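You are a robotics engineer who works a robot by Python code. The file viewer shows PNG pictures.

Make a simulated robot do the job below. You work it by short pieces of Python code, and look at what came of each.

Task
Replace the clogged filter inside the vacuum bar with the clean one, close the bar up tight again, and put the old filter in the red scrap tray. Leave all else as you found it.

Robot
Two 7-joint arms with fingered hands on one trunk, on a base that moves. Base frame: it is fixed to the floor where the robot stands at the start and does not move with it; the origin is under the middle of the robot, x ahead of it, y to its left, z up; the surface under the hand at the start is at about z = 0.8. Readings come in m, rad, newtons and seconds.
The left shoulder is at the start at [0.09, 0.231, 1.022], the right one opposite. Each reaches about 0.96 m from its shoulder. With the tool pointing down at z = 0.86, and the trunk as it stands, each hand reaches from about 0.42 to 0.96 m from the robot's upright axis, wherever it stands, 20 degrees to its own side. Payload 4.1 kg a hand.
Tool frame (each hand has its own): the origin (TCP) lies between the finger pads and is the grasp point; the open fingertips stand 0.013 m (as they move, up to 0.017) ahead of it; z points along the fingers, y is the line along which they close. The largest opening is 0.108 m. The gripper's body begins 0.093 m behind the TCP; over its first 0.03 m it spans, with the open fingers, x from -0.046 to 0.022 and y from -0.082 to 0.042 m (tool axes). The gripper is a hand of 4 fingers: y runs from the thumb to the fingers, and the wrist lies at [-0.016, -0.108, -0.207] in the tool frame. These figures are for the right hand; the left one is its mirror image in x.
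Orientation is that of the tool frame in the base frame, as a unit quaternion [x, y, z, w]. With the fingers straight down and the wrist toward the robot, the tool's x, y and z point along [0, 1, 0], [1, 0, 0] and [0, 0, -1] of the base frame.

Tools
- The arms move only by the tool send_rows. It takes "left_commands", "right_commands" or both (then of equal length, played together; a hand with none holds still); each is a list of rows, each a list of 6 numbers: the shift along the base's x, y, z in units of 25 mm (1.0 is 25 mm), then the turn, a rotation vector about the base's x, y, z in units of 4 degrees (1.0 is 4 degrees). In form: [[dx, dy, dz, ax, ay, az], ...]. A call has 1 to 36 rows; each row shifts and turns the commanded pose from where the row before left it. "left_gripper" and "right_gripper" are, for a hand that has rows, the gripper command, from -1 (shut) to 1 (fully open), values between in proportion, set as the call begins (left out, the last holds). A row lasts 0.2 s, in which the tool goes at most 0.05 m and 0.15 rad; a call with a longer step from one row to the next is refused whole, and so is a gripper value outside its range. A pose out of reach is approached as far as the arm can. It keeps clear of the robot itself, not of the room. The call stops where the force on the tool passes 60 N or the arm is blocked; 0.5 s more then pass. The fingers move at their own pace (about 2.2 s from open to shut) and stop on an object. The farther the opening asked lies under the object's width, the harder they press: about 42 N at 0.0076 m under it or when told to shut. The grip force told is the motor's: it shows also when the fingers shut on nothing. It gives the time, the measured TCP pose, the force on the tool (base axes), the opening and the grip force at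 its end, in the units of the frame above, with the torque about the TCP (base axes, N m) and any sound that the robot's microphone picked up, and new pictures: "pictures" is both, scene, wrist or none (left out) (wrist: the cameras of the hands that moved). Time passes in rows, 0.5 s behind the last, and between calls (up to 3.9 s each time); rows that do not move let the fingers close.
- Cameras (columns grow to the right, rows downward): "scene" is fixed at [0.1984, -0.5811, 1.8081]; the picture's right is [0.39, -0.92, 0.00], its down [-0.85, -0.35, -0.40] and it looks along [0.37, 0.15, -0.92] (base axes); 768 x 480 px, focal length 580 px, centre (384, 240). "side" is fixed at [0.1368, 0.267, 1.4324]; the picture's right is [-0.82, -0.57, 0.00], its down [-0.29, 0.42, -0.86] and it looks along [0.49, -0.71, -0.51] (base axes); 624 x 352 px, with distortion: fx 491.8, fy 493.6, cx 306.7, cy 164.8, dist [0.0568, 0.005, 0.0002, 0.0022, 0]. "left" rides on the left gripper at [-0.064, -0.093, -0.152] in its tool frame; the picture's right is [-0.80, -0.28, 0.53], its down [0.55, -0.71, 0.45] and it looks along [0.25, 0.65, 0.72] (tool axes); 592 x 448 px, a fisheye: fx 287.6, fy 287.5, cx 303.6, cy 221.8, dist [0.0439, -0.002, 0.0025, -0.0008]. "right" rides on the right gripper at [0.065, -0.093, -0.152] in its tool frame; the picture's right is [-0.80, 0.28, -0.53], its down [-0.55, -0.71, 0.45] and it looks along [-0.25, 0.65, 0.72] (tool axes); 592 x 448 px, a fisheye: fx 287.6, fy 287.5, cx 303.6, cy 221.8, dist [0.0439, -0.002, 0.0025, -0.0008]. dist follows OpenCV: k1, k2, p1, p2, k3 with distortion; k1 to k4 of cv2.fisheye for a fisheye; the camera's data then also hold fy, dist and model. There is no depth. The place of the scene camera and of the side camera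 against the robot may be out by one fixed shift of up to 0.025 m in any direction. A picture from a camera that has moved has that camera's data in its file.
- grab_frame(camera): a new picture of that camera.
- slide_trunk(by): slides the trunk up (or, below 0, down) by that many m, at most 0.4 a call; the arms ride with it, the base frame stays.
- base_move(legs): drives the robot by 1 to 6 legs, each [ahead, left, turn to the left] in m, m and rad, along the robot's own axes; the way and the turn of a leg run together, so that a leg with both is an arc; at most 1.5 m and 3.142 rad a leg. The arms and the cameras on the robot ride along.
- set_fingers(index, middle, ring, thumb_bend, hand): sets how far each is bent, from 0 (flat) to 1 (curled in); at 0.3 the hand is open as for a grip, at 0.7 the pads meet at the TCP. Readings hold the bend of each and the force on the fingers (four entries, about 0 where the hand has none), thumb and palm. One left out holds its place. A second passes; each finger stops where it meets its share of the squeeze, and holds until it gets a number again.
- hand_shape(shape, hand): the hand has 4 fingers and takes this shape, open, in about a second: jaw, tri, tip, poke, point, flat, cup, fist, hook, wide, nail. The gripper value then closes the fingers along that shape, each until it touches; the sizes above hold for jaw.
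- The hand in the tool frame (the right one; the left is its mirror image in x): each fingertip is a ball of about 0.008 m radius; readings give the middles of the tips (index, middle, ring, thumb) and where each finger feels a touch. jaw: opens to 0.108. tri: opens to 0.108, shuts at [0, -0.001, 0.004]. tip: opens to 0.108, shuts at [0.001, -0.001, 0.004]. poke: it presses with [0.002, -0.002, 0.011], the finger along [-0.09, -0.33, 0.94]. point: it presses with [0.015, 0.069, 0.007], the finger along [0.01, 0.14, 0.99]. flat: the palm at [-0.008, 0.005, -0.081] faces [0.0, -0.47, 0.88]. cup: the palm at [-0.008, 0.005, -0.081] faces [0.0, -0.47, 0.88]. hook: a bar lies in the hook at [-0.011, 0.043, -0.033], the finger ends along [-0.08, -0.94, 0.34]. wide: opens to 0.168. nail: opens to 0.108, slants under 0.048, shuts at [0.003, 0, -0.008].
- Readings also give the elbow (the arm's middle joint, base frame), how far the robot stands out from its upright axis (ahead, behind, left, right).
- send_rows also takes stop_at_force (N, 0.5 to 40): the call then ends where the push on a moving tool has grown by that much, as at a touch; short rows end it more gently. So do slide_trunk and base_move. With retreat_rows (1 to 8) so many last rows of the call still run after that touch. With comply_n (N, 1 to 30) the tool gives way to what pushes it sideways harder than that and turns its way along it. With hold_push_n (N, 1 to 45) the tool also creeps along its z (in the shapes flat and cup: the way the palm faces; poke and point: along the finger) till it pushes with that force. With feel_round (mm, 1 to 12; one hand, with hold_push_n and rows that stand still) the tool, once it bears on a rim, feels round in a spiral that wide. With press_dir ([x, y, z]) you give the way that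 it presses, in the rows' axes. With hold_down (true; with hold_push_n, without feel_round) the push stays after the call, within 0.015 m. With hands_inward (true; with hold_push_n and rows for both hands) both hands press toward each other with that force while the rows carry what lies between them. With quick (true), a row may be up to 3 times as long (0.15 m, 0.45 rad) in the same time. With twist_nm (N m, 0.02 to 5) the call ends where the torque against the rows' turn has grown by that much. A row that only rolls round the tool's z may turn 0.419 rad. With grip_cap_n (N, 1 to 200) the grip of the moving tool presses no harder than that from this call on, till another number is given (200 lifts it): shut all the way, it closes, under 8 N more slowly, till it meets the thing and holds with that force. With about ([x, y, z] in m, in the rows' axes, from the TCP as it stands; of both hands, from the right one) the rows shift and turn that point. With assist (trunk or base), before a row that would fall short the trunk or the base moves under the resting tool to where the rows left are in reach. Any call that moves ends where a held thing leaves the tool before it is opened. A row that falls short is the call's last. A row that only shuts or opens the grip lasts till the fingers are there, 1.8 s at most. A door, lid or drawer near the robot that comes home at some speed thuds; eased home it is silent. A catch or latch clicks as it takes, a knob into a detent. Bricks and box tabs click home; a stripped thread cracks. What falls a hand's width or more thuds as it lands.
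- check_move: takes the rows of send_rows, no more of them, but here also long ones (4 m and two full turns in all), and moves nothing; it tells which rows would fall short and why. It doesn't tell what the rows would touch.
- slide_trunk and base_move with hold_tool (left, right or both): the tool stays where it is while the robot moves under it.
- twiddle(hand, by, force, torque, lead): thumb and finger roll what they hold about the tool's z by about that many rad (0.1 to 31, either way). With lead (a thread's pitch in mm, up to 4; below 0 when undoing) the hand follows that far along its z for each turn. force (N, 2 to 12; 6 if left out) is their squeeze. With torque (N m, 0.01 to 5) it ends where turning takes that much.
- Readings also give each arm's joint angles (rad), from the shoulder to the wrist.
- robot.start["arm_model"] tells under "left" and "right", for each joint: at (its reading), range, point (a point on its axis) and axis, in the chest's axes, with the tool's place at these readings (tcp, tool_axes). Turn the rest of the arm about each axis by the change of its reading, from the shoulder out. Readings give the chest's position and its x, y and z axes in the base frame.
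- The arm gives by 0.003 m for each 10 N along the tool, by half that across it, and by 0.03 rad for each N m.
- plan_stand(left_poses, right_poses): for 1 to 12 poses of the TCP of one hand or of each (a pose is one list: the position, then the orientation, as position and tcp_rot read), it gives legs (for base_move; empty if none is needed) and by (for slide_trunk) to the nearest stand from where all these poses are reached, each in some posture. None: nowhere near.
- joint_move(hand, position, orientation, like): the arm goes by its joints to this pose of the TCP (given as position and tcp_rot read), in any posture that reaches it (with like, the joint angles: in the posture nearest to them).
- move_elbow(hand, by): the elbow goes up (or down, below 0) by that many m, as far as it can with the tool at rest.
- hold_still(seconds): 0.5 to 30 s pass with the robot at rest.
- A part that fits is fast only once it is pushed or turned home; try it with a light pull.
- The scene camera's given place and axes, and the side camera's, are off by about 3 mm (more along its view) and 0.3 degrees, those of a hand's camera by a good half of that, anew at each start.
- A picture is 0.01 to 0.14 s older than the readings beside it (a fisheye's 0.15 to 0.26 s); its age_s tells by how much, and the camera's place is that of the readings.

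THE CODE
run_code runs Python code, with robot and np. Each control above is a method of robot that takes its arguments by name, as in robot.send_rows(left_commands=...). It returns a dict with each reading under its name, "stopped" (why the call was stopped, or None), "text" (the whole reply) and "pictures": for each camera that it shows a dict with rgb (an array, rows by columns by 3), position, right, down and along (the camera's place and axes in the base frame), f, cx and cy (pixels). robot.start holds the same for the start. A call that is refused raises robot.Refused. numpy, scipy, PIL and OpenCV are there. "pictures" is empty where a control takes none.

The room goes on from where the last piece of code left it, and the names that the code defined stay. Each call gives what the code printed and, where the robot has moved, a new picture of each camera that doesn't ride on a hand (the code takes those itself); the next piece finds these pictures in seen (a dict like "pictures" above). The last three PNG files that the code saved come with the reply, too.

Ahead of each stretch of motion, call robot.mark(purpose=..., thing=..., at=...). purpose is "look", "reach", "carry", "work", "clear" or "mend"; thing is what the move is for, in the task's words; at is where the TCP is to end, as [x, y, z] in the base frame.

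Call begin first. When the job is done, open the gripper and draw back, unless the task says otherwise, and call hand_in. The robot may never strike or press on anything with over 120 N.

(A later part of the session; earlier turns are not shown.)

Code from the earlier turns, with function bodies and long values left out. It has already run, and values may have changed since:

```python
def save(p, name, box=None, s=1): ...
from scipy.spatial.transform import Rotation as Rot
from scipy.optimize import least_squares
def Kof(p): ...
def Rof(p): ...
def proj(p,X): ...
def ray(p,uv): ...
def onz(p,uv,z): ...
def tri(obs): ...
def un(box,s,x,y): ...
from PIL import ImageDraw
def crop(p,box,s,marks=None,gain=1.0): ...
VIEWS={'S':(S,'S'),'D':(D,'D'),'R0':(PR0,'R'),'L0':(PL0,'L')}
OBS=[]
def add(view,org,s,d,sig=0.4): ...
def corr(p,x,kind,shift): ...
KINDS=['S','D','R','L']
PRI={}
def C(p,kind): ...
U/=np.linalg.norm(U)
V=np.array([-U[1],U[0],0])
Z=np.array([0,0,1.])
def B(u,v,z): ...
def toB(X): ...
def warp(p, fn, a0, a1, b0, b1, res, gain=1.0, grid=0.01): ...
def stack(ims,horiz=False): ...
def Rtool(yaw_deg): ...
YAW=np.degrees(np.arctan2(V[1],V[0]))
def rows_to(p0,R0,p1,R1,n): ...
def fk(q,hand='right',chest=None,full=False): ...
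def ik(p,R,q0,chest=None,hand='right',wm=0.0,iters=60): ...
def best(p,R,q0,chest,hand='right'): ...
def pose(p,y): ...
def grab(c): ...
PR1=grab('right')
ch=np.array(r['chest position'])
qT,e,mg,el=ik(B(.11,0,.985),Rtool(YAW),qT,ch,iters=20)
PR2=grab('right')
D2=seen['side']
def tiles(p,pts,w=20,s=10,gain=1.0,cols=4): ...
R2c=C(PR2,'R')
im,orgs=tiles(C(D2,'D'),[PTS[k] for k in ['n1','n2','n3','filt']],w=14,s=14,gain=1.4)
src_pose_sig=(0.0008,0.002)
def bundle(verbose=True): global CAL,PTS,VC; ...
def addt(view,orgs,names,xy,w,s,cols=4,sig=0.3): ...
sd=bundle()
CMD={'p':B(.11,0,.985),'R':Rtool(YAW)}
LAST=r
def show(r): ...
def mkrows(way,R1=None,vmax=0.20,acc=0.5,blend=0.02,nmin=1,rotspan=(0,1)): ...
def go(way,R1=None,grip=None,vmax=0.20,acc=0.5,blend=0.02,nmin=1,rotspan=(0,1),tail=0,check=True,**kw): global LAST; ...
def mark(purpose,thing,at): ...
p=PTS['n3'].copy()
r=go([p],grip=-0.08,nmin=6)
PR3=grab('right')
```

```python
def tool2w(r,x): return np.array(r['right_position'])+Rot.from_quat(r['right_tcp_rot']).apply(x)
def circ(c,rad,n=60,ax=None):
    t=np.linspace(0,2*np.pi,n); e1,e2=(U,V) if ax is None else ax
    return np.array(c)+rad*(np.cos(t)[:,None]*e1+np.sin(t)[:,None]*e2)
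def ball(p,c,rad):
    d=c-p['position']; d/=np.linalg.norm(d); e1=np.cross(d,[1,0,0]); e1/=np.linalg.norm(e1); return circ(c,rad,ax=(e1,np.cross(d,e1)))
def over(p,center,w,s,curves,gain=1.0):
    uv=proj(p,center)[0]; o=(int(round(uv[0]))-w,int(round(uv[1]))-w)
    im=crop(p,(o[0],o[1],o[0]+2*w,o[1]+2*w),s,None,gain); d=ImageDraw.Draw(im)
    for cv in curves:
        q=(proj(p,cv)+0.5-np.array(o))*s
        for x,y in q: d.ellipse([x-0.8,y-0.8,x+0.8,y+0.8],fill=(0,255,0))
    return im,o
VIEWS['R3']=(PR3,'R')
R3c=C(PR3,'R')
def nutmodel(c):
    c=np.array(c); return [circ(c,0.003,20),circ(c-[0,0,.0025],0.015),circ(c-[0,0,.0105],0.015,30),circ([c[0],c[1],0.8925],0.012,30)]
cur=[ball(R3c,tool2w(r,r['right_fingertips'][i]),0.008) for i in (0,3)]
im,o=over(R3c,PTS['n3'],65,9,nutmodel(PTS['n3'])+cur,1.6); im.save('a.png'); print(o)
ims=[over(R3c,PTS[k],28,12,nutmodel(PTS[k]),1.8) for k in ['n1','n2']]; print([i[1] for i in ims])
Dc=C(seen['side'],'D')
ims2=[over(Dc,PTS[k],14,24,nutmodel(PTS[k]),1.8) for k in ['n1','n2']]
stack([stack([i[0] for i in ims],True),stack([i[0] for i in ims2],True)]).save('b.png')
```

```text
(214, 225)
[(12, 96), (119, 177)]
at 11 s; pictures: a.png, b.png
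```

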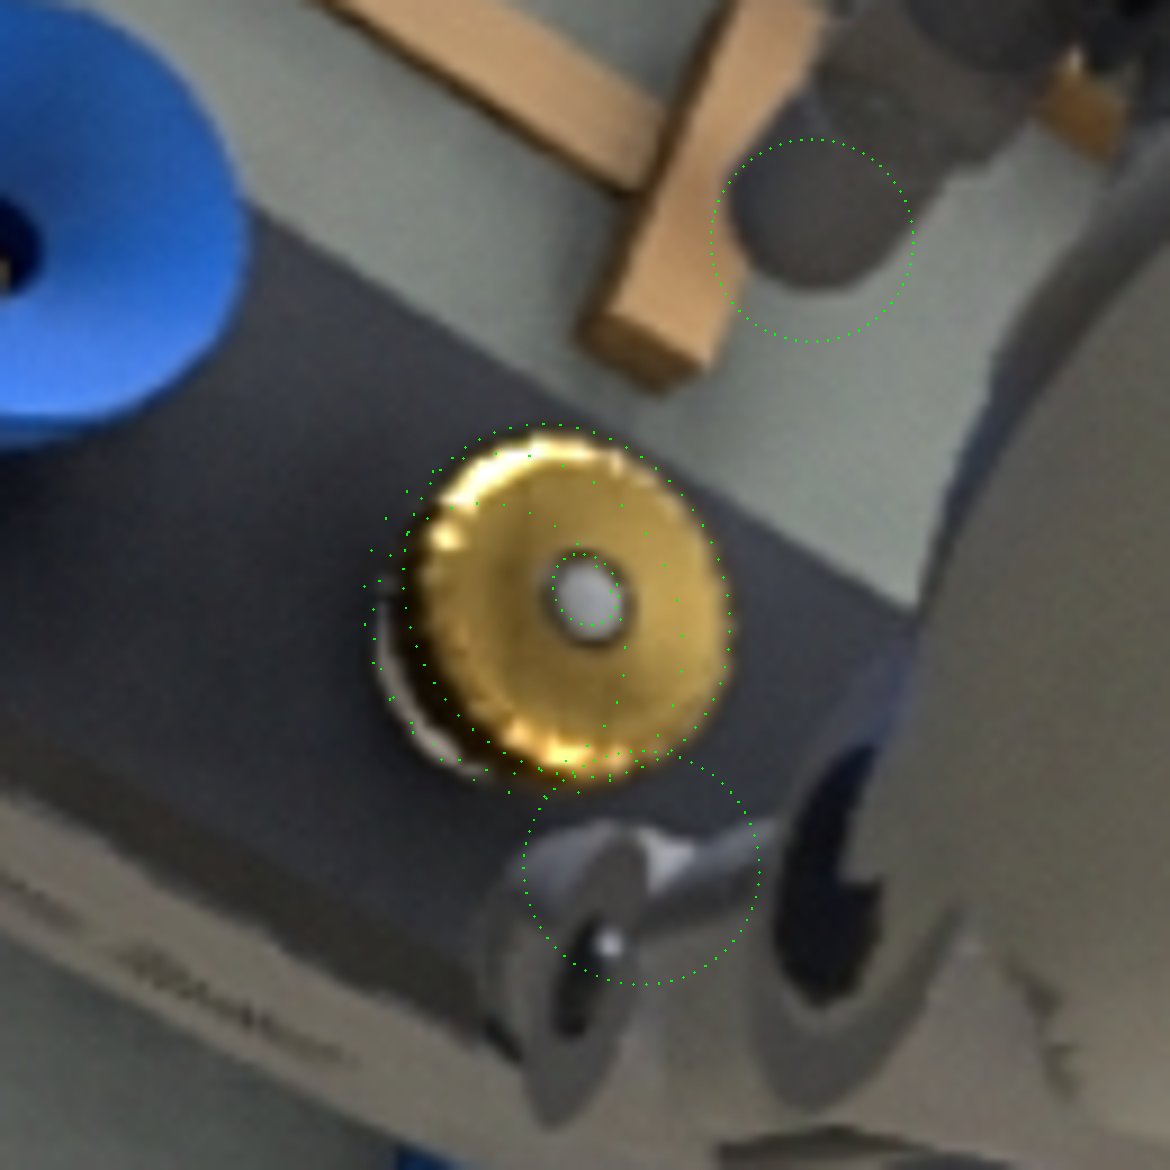

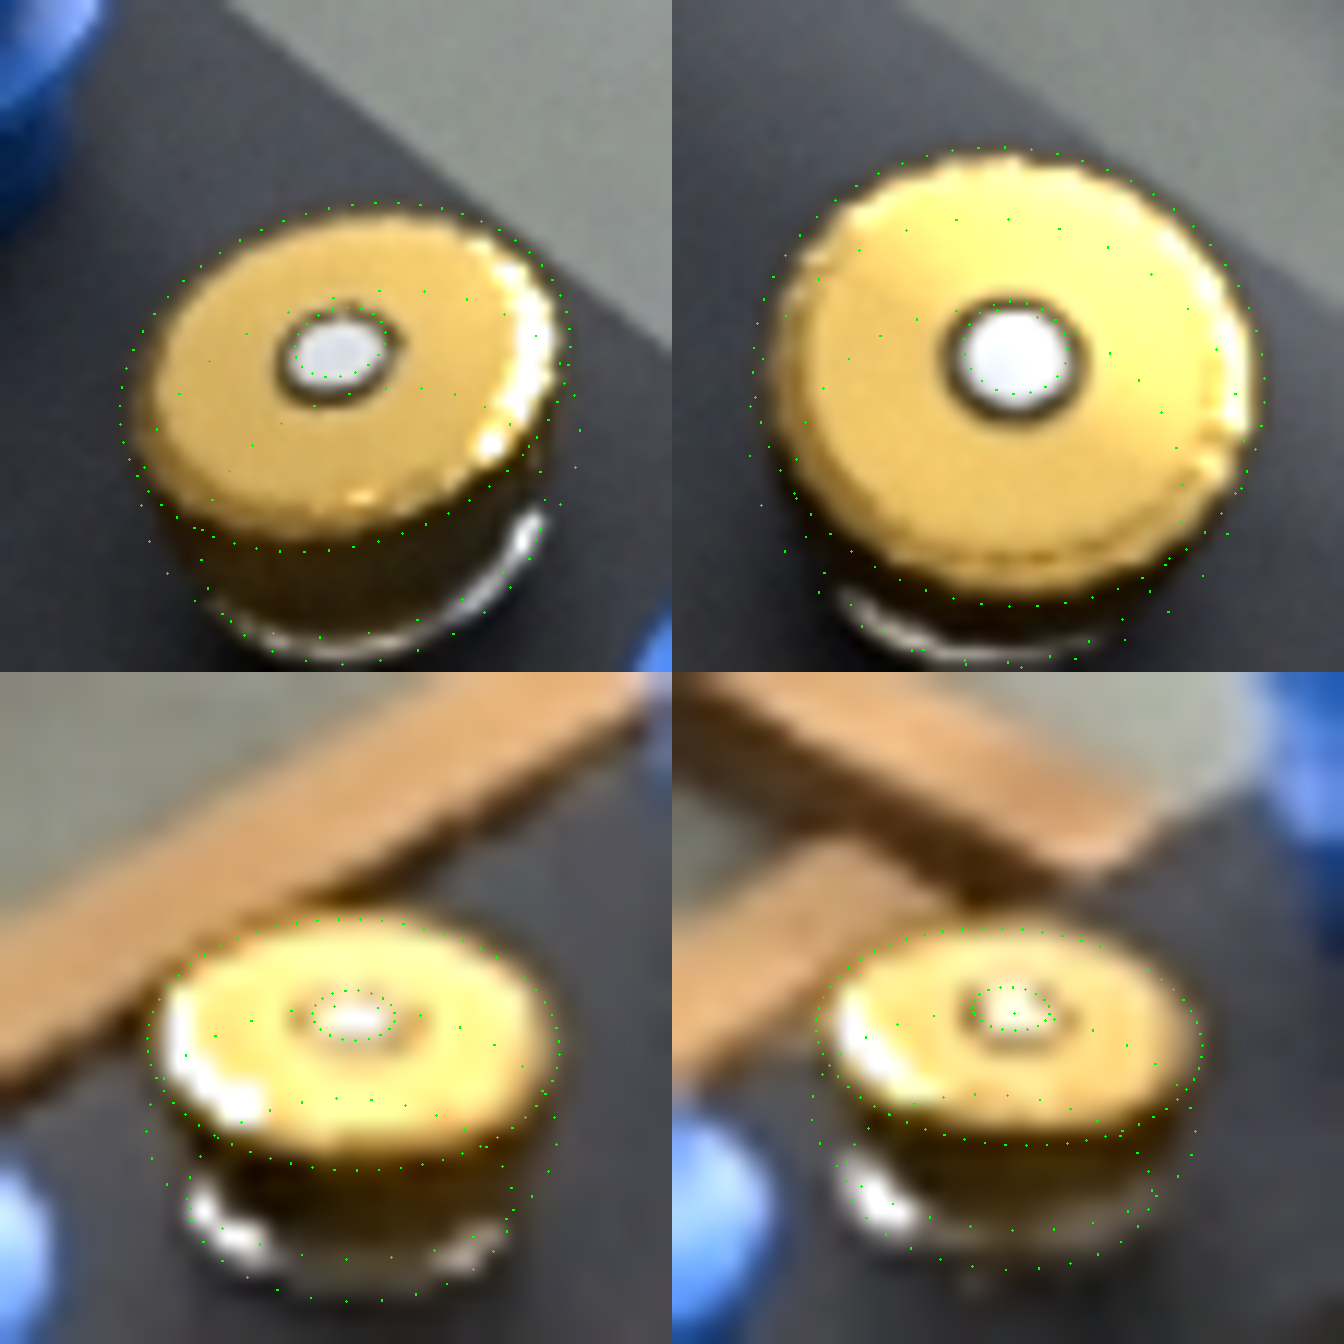

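```python
addt('R3',[(214,225)],['n3'],[(590,599)],65,9)
addt('R3',[(12,96),(119,177)],['n1','n2'],[(338,354),(1014,356)],28,12)
add('R3',(0,0),2,dict(boltL=(20,415),boltR=(539,754),h1=(609,387),inut=(648,131),iseal=(731,28),iwash=(475,12),icup=(248,34),k1=(148,9),k4=(213,63)),0.5)
sd=bundle(False)
for n in ['n1','n2','n3']: print(n,PTS[n],toB(PTS[n]),sd[n]*1000)
print(CAL['R'])
p=PTS['n3']+0.0012*V; p[2]=PTS['n3'][2]-0.003
r=go([p],nmin=4)
PR4=grab('right')
mark('work','right thumb nut',p+[0,0,0.003])
r=robot.twiddle(hand='right',by=-12.5,force=8,torque=0.5,lead=-1.25); show(r)
PR5=grab('right')
stack([crop(PR4,(240,220,370,350),6,gain=1.6),crop(PR5,(240,220,370,350),6,gain=1.6)],True).save('a.png')
```

```text
n1 [ 0.5192 -0.3085  0.9092] [-0.11   -0.      0.9092] [1.3479 1.1338 1.657 ]
n2 [ 0.4967 -0.416   0.909 ] [-0.0001 -0.0004  0.909 ] [1.3584 1.0916 1.7615]
n3 [ 0.4744 -0.524   0.9083] [ 0.1101 -0.0004  0.9083] [1.3803 1.2455 1.9238]
[ 0.0005 -0.0002  0.0002  0.0002 -0.0003 -0.0013]
t 12.5 stop None | pos [ 0.4748 -0.5246  0.9048] B [0.1106 0.0001 0.9048] | cmdB [0.1101 0.0008 0.9053] | F [-0.2, 0.6, 0.7] T [0.0, 0.02, -0.02] | open 0.0492 grip 0.1 [0.0, 0.0, 0.0, 0.0, 0.0, 0.0]
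   q [0.168, 1.794, -0.932, 2.154, 0.325, -0.553, 1.607] tips [-0.0004, 0.0322, 0.004] [-0.0027, -0.0322, 0.0031] rotErr [ 1.3 -1.6  0.9]
   >> right joints allow a turn about the tool's z of: [1.92, -0.349]
t 82.6 stop None | pos [ 0.4759 -0.5249  0.9068] B [0.1107 0.0013 0.9068] | cmdB [0.1101 0.0008 0.9053] | F [0.4, 0.0, -0.4] T [0.0, 0.01, 0.01] | open 0.052 grip 0.0 [0.1, 0.0, 0.0, 0.1, 0.0, 0.0]
   q [-0.136, 1.731, -0.559, 2.152, 0.443, -0.595, 1.454] tips [0.0003, 0.0331, 0.0038] [-0.0032, -0.0348, 0.0033] rotErr [15.6 -0.2  3.7]
   >> right_mean force: [-0.07, -0.02, -0.52]
   >> fingers rolled: -5.236
   >> strokes: 5
at 83 s; pictures: scene, side, a.png
```

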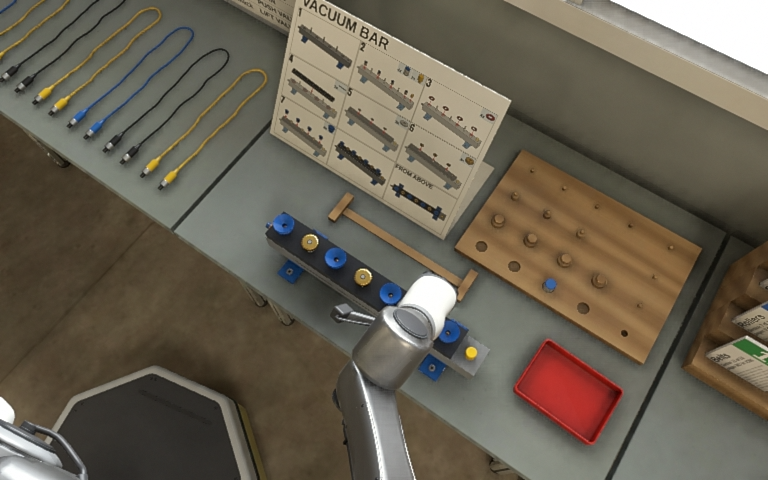

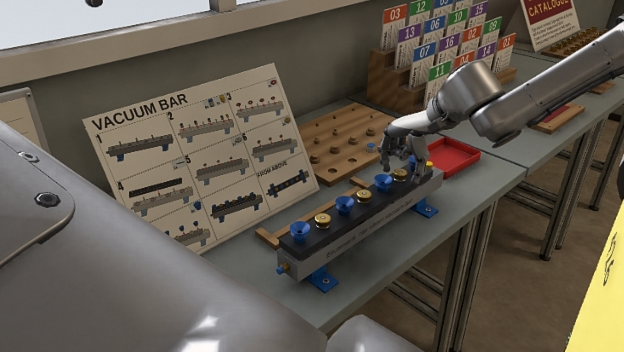

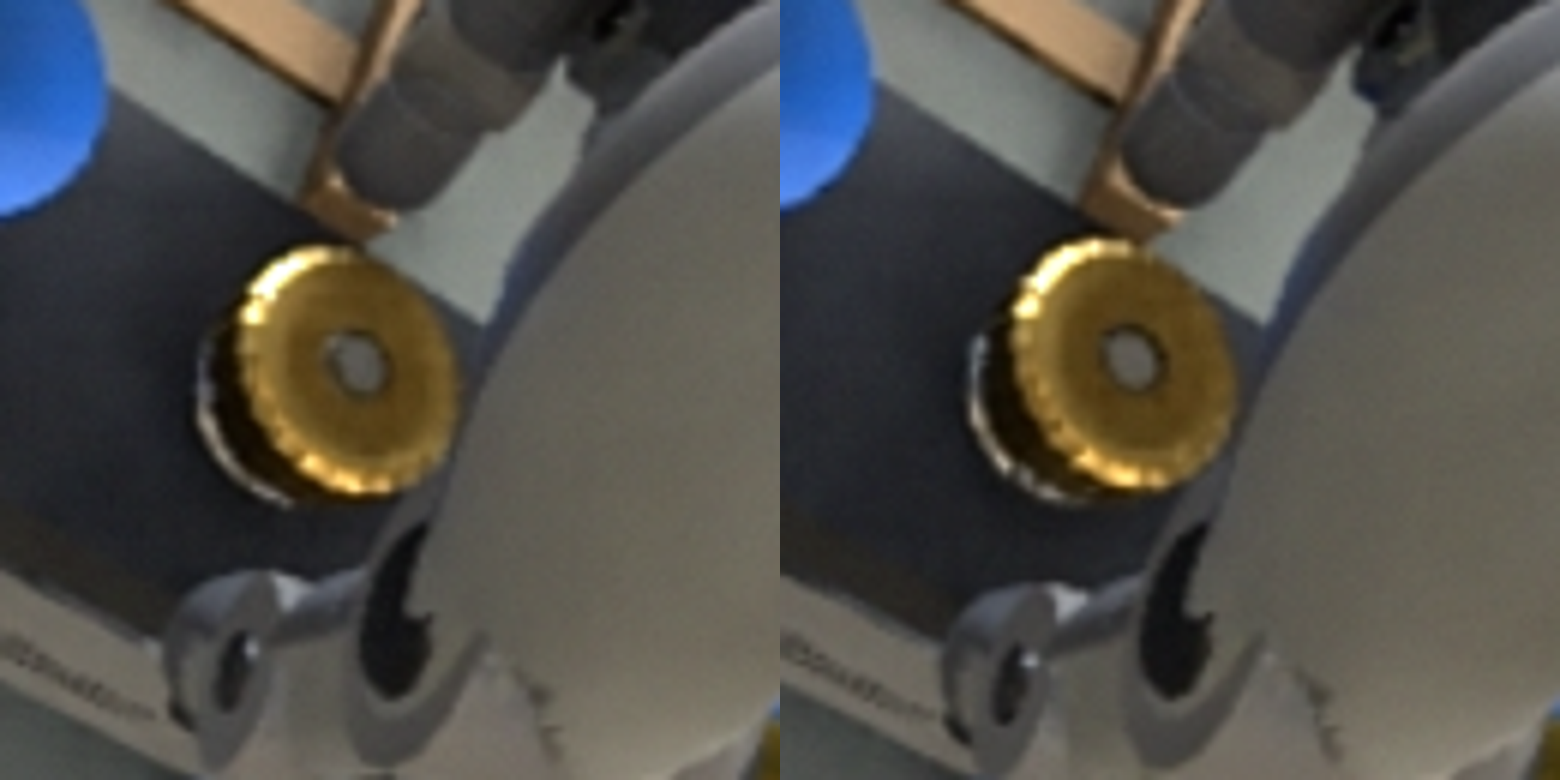

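```python
import time
print([l for l in r['text'].split('\n') if not l.startswith('left')])
def gold_fit(p,c,ztop,rad=0.0135):
    pass
R4c=C(PR4,'R'); R5c=C(PR5,'R')
ims=[]
for pc in (R4c,R5c):
    ims.append(warp(pc,lambda a,b:B(a,b,PTS['n3'][2]-0.001),0.08,0.135,-0.03,0.025,0.00007,1.6,grid=0.005))
stack(ims,True).save('a.png')
D5=C(seen['side'],'D')
stack([over(Dc,PTS['n3'],14,24,[],1.8)[0],over(D5,PTS['n3'],14,24,[],1.8)[0]],True).save('b.png')
```

```text
['t: 82.6', 'right_position: [0.4759, -0.5249, 0.9068]', 'right_tcp_rot: [0.774, 0.633, 0.005, -0.006]', 'right_force: [0.4, 0.0, -0.4]', 'right_mean force: [-0.07, -0.02, -0.52]', 'right_wrist_torque: [0.0, 0.01, 0.01]', 'right_opening: 0.052', 'right_finger_force: 0.0', 'right_shape: tip', 'right_bend: [0.5, 0.93, 0.95, 0.5]', 'right_finger forces: [0.1, 0.0, 0.0, 0.1, 0.0, 0.0]', 'right_fingertips: [[0.0003, 0.0331, 0.0038], [-0.0089, -0.0038, -0.0508], [-0.0275, -0.0081, -0.0592], [-0.0032, -0.0348, 0.0033]]', 'right_joint angles: [-0.136, 1.731, -0.559, 2.152, 0.443, -0.595, 1.454]', 'right_elbow: [0.0849, -0.6204, 1.2862]', 'trunk travel left (down, up): [-0.751, 0.189]', 'robot x, y, heading: [-0.0011, 0.0036, -0.003]', 'stands out: [0.756, 0.289, 0.354, 0.696]', 'chest position: [0.0039, -0.003, 1.2442]', 'chest axes: [[1.0, 0.0, -0.0035], [0.0, 1.0, 0.0021], [0.0035, -0.0021, 1.0]]', 'fingers rolled: -5.236', 'strokes: 5']
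at 83 s; pictures: a.png, b.png
```

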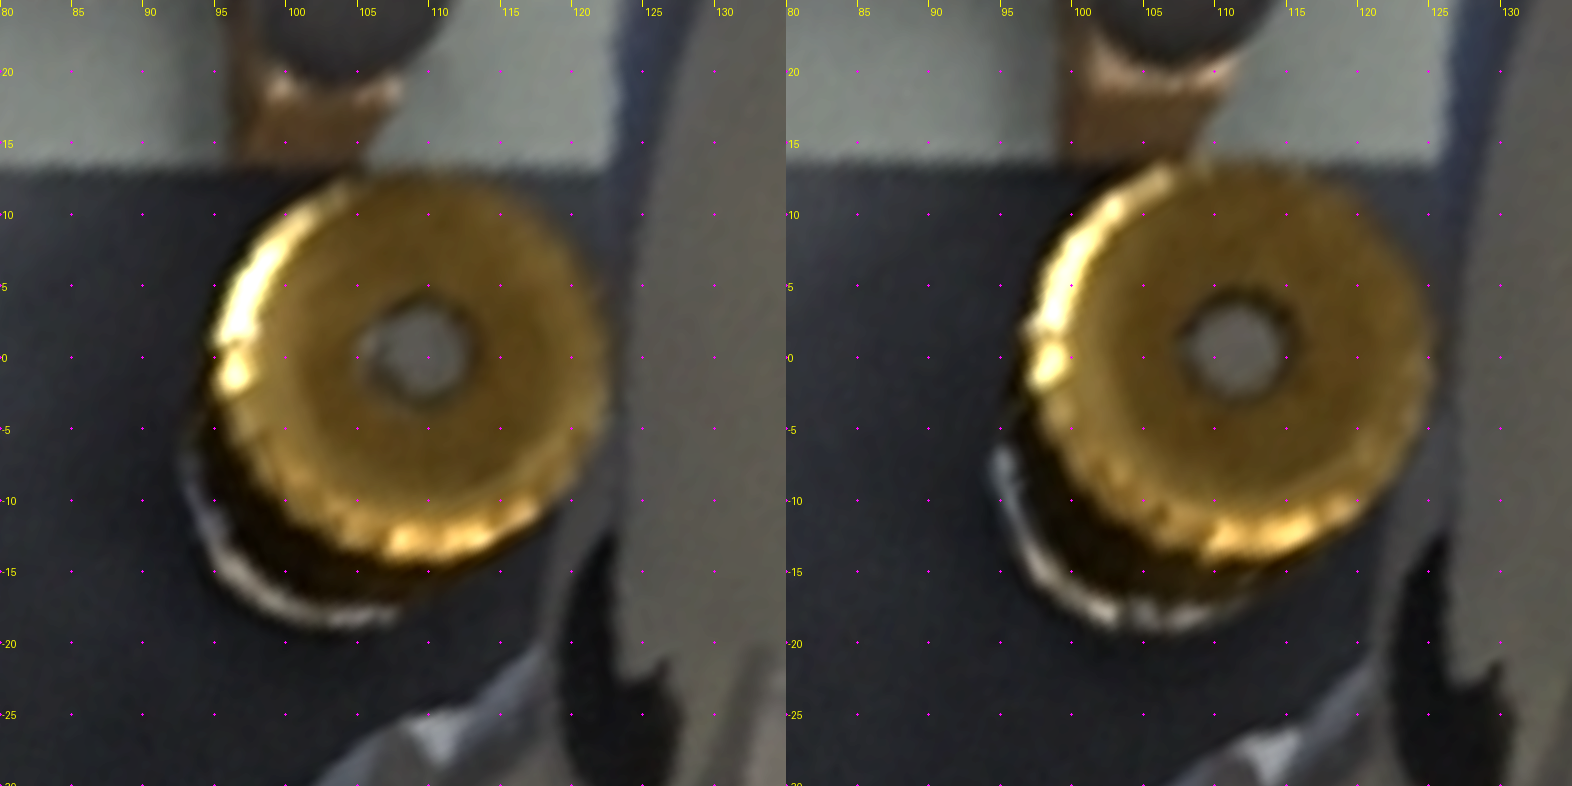

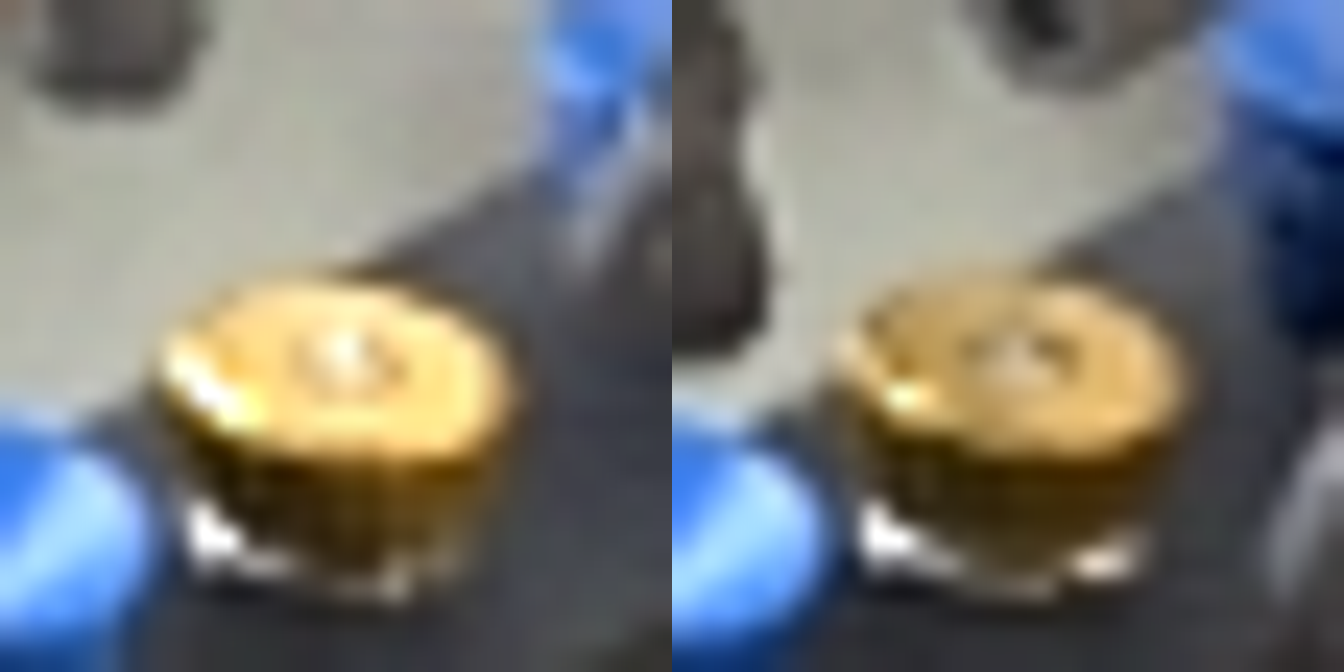

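```python
t0=time.time()
r=robot.twiddle(hand='right',by=-31,force=6,lead=-1.25); show(r); print(time.time()-t0)
PR6=grab('right')
stack([crop(PR5,(240,220,370,350),6,gain=1.6),crop(PR6,(240,220,370,350),6,gain=1.6)],True).save('a.png')
D6=C(grab('side'),'D')
stack([over(Dc,PTS['n3'],14,24,[],1.8)[0],over(D6,PTS['n3'],14,24,[],1.8)[0]],True).save('b.png')
```

```text
t 146.1 stop None | pos [ 0.4752 -0.5248  0.9085] B [0.1107 0.0006 0.9085] | cmdB [0.1101 0.0008 0.9053] | F [0.4, 1.0, -0.3] T [0.03, -0.01, -0.01] | open 0.0256 grip 0.0 [0.0, 0.0, 0.2, 0.0, 0.1, 0.0]
   q [-0.284, 1.518, -0.223, 2.176, 0.627, -0.81, 1.121] tips [-0.0006, 0.022, 0.0048] [-0.0003, -0.0225, 0.0037] rotErr [ 3.  15.3  6.6]
   >> right_mean force: [-0.32, 0.0, 0.24]
   >> fingers rolled: -6.283
   >> strokes: 6
57.91513991355896
at 146 s; pictures: scene, side, a.png, b.png
```

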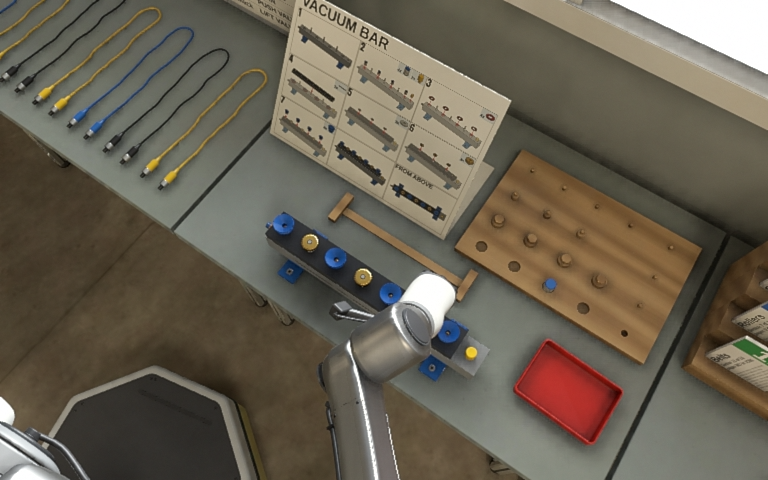

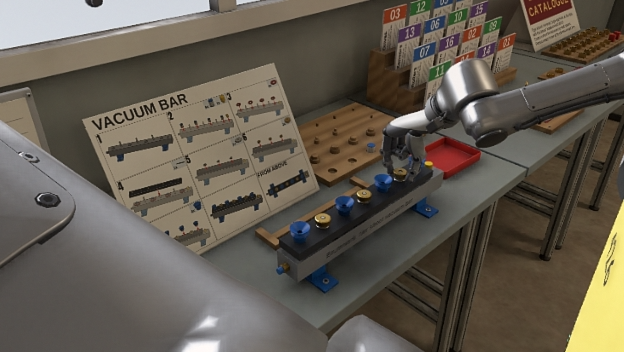

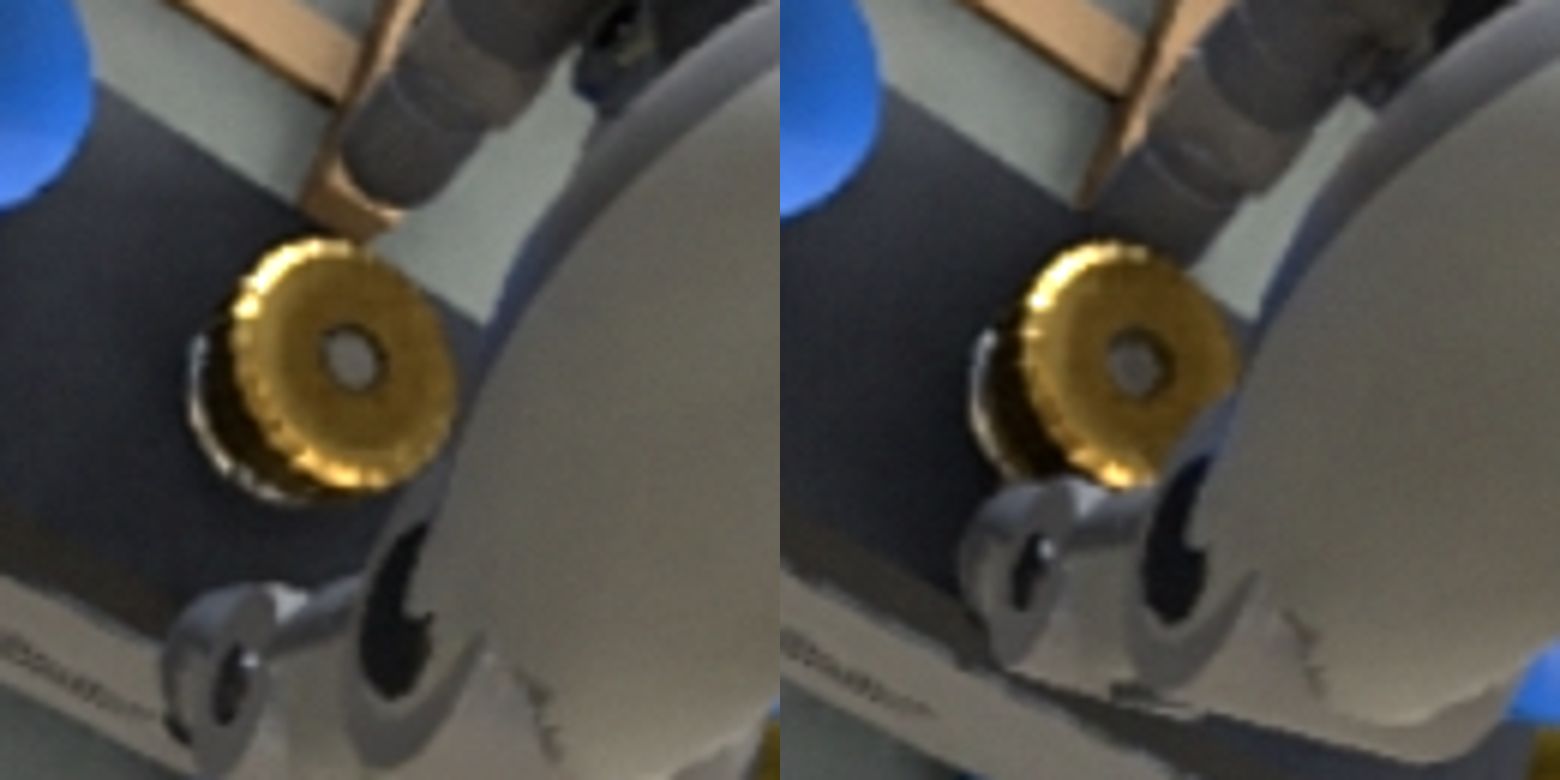

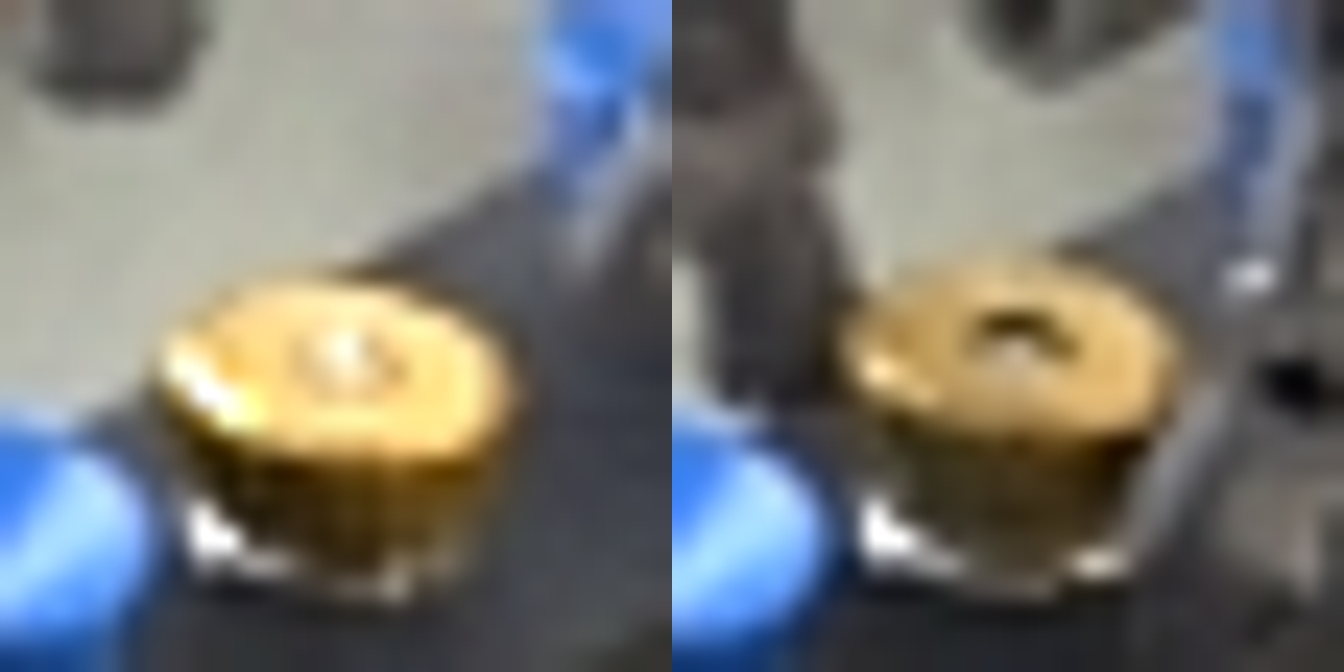

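```python
def sync(r):
    CMD['p']=np.array(r['right_position']); CMD['R']=Rot.from_quat(r['right_tcp_rot'])
sync(r)
RT=Rtool(YAW)
IDX=np.array([0.0008,0.0603,0.0033])   # index tip, pinch fully open
def tcp_for_tip(X,R=RT): return np.array(X)-R.apply(IDX)
cen=B(0.1103,0.0,0)
tip=cen+V*0.0225+Z*0.9045
mark('work','right thumb nut',tcp_for_tip(tip))
rows,p1,R1=mkrows([tcp_for_tip(tip)],RT,nmin=9)
rows=[[0.]*6]+rows
print(robot.check_move(right_commands=rows)['text'][:200])
r=robot.send_rows(right_commands=rows,right_gripper=1.0); CMD['p']=p1; CMD['R']=R1; show(r)
print('tipB',toB(tool2w(r,r['right_fingertips'][0])))
PR7=grab('right'); crop(PR7,(230,150,400,320),6,gain=1.6).save('a.png')
over(C(grab('side'),'D'),PTS['n3']+[0,0,.02],45,10,[],1.6)[0].save('b.png')
```

```text
every row is in reach
right fingertips at the last pose, as now bent (base frame): [[0.459, -0.521, 0.902], [0.432, -0.524, 0.958], [0.425, -0.541, 0.967], [0.415, -0.513, 0.903]]
t 153.2 stop None | pos [ 0.4388 -0.5162  0.9075] B [ 0.1097 -0.0368  0.9075] | cmdB [ 0.1111 -0.0378  0.9078] | F [1.2, -0.5, 0.2] T [0.0, 0.0, 0.0] | open 0.1033 grip 0.0 [0.7, 0.1, 0.0, 0.1, 0.0, 0.0]
   q [-0.503, 1.506, -0.075, 2.257, 0.532, -0.796, 1.171] tips [0.0, 0.0606, 0.0028] [-0.0071, -0.0603, 0.0014] rotErr [0.3 2.8 8.1]
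   >> right_touch: [[-0.0004, 0.0509, -0.0027], -, -, -]
   >> right joints allow a turn about the tool's z of: [1.92, -0.524]
tipB [0.1092 0.0238 0.9045]
at 153 s; pictures: scene, side, a.png, b.png
```

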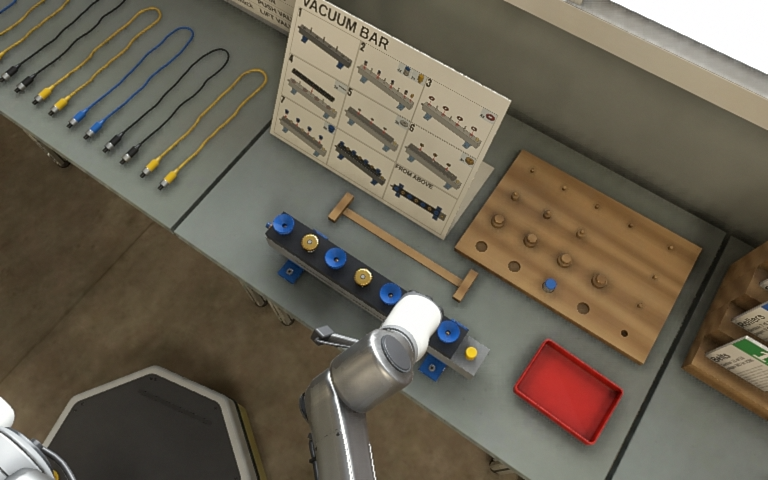

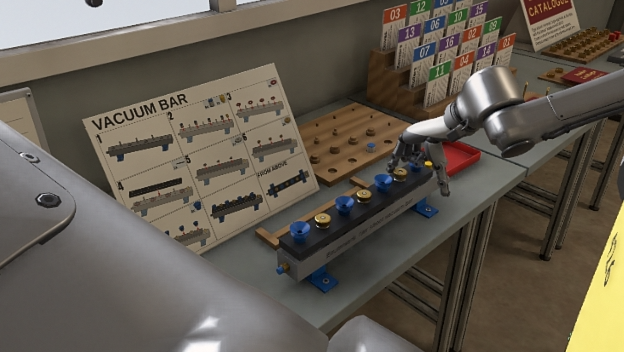

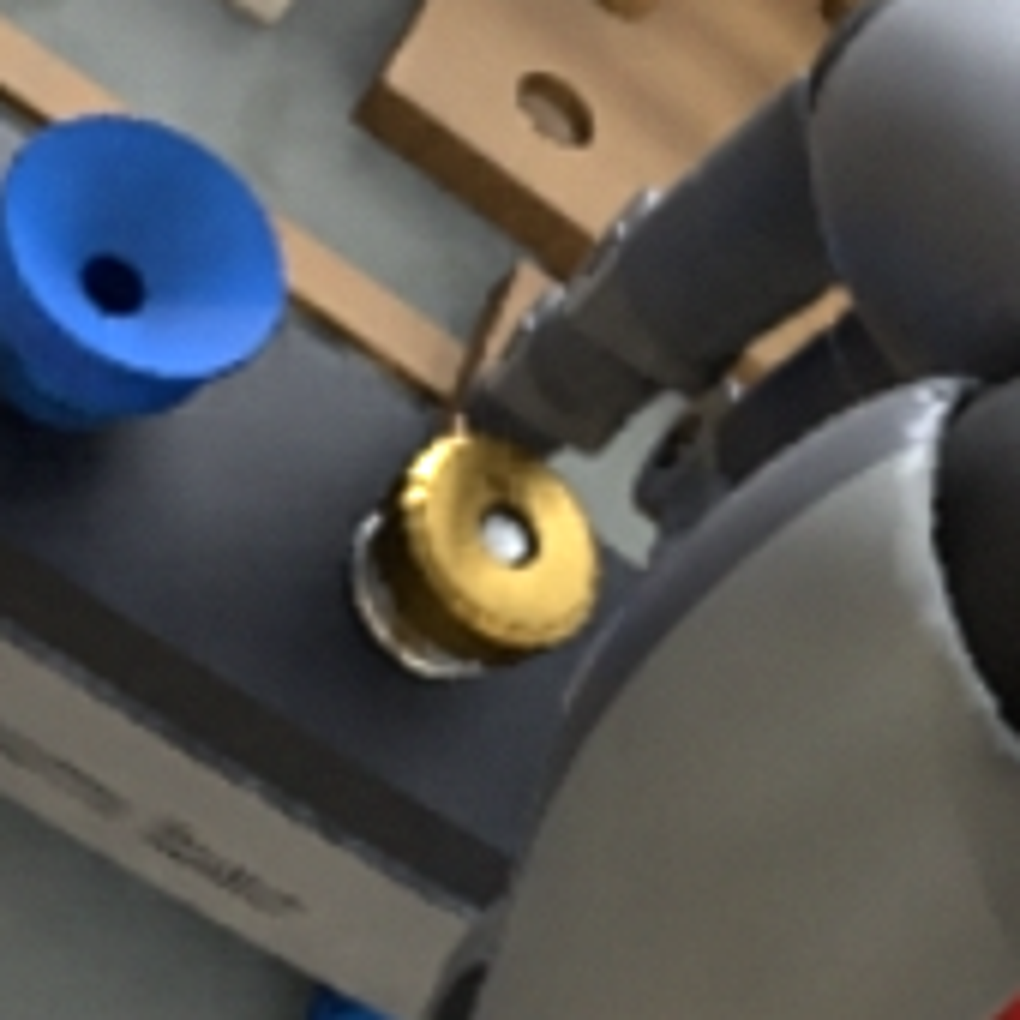

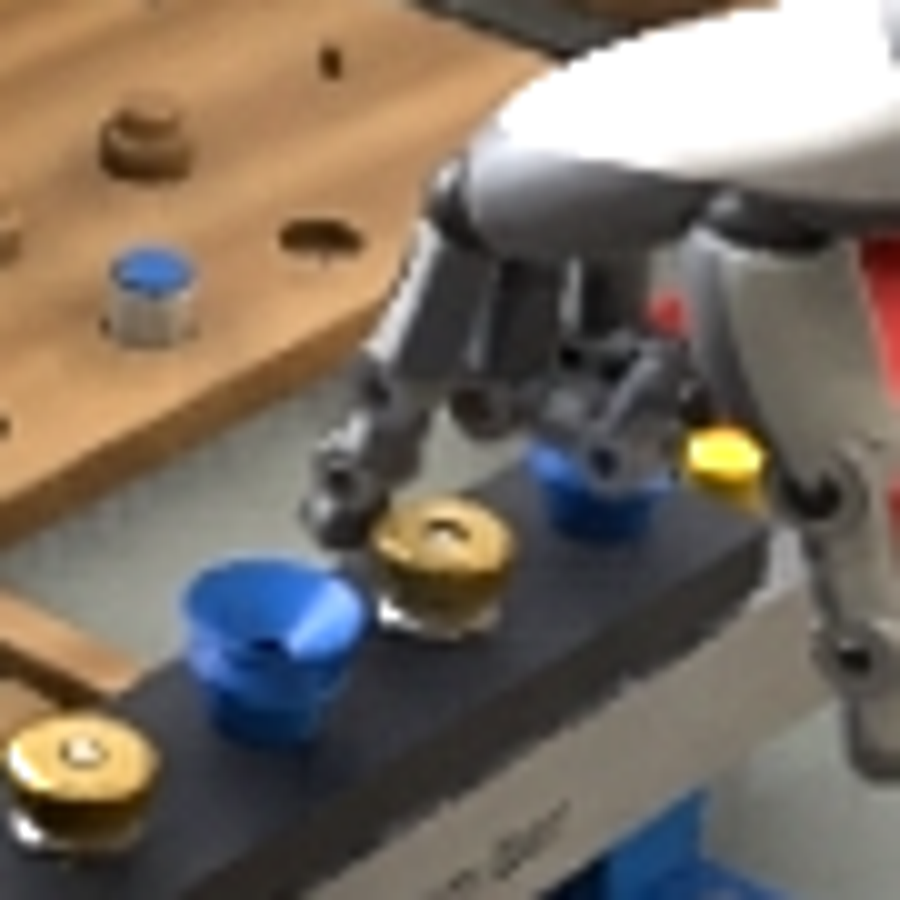

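```python
def orbit(cen,z0,dz,turns,rad=0.0208,offv=0.0008,per=18,a0=90,radv=None,**kw):
    global LAST
    n=int(round(abs(turns)*per)); radv=rad if radv is None else radv
    prev=CMD['p']; rows=[]
    for i in range(1,n+1):
        a=np.radians(a0+360*turns*i/n)
        X=np.array([cen[0],cen[1],z0+dz*i/n])+V*offv+rad*np.cos(a)*U+radv*np.sin(a)*V
        p=tcp_for_tip(X,CMD['R']); rows.append(list(map(float,np.r_[(p-prev)/0.025,0,0,0]))); prev=p
    c=robot.check_move(right_commands=rows)
    if not c['text'].startswith('every row'): print(c['text'][:400]); raise RuntimeError
    r=robot.send_rows(right_commands=rows,**kw); CMD['p']=prev; LAST=r
    if r['stopped']: CMD['p']=np.array(r['right_position'])
    show(r); return r
def sidezoom(X,w=14,s=24,p=None):
    p=C(grab('side'),'D') if p is None else p
    return p,warp(p,lambda a,b:np.array([X[0],X[1],0])+a*SR+b*Z,-0.025,0.025,X[2]-0.03,X[2]+0.03,0.0001,1.5,grid=0.005)
SR=np.array(Dc['right']); SR[2]=0; SR/=np.linalg.norm(SR)
r=orbit(cen,0.905,0.002,1)
PR8=grab('right'); stack([crop(PR7,(270,200,360,290),8,gain=1.6),crop(PR8,(270,200,360,290),8,gain=1.6)],True).save('a.png')
D8,im=sidezoom(PTS['n3'])
stack([sidezoom(PTS['n3'],p=Dc)[1],sidezoom(PTS['n3'],p=D6)[1],im],True).save('b.png')
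```

```text
t 157.2 stop None | pos [ 0.4368 -0.5166  0.9104] B [ 0.1105 -0.0387  0.9104] | cmdB [ 0.1111 -0.0387  0.9103] | F [3.8, -0.9, 0.8] T [-0.01, -0.04, -0.06] | open 0.1029 grip 0.1 [2.9, 0.0, 0.0, 0.0, 0.0, 0.0]
   q [-0.527, 1.525, -0.054, 2.265, 0.529, -0.794, 1.199] tips [0.0, 0.0606, 0.0028] [-0.0071, -0.0603, 0.0014] rotErr [-2.5  3.1 -4.7]
   >> right_touch: [[0.001, 0.0518, -0.0008], -, -, -]
   >> right joints allow a turn about the tool's z of: [1.92, -0.524]
at 157 s; pictures: scene, side, a.png, b.png
```

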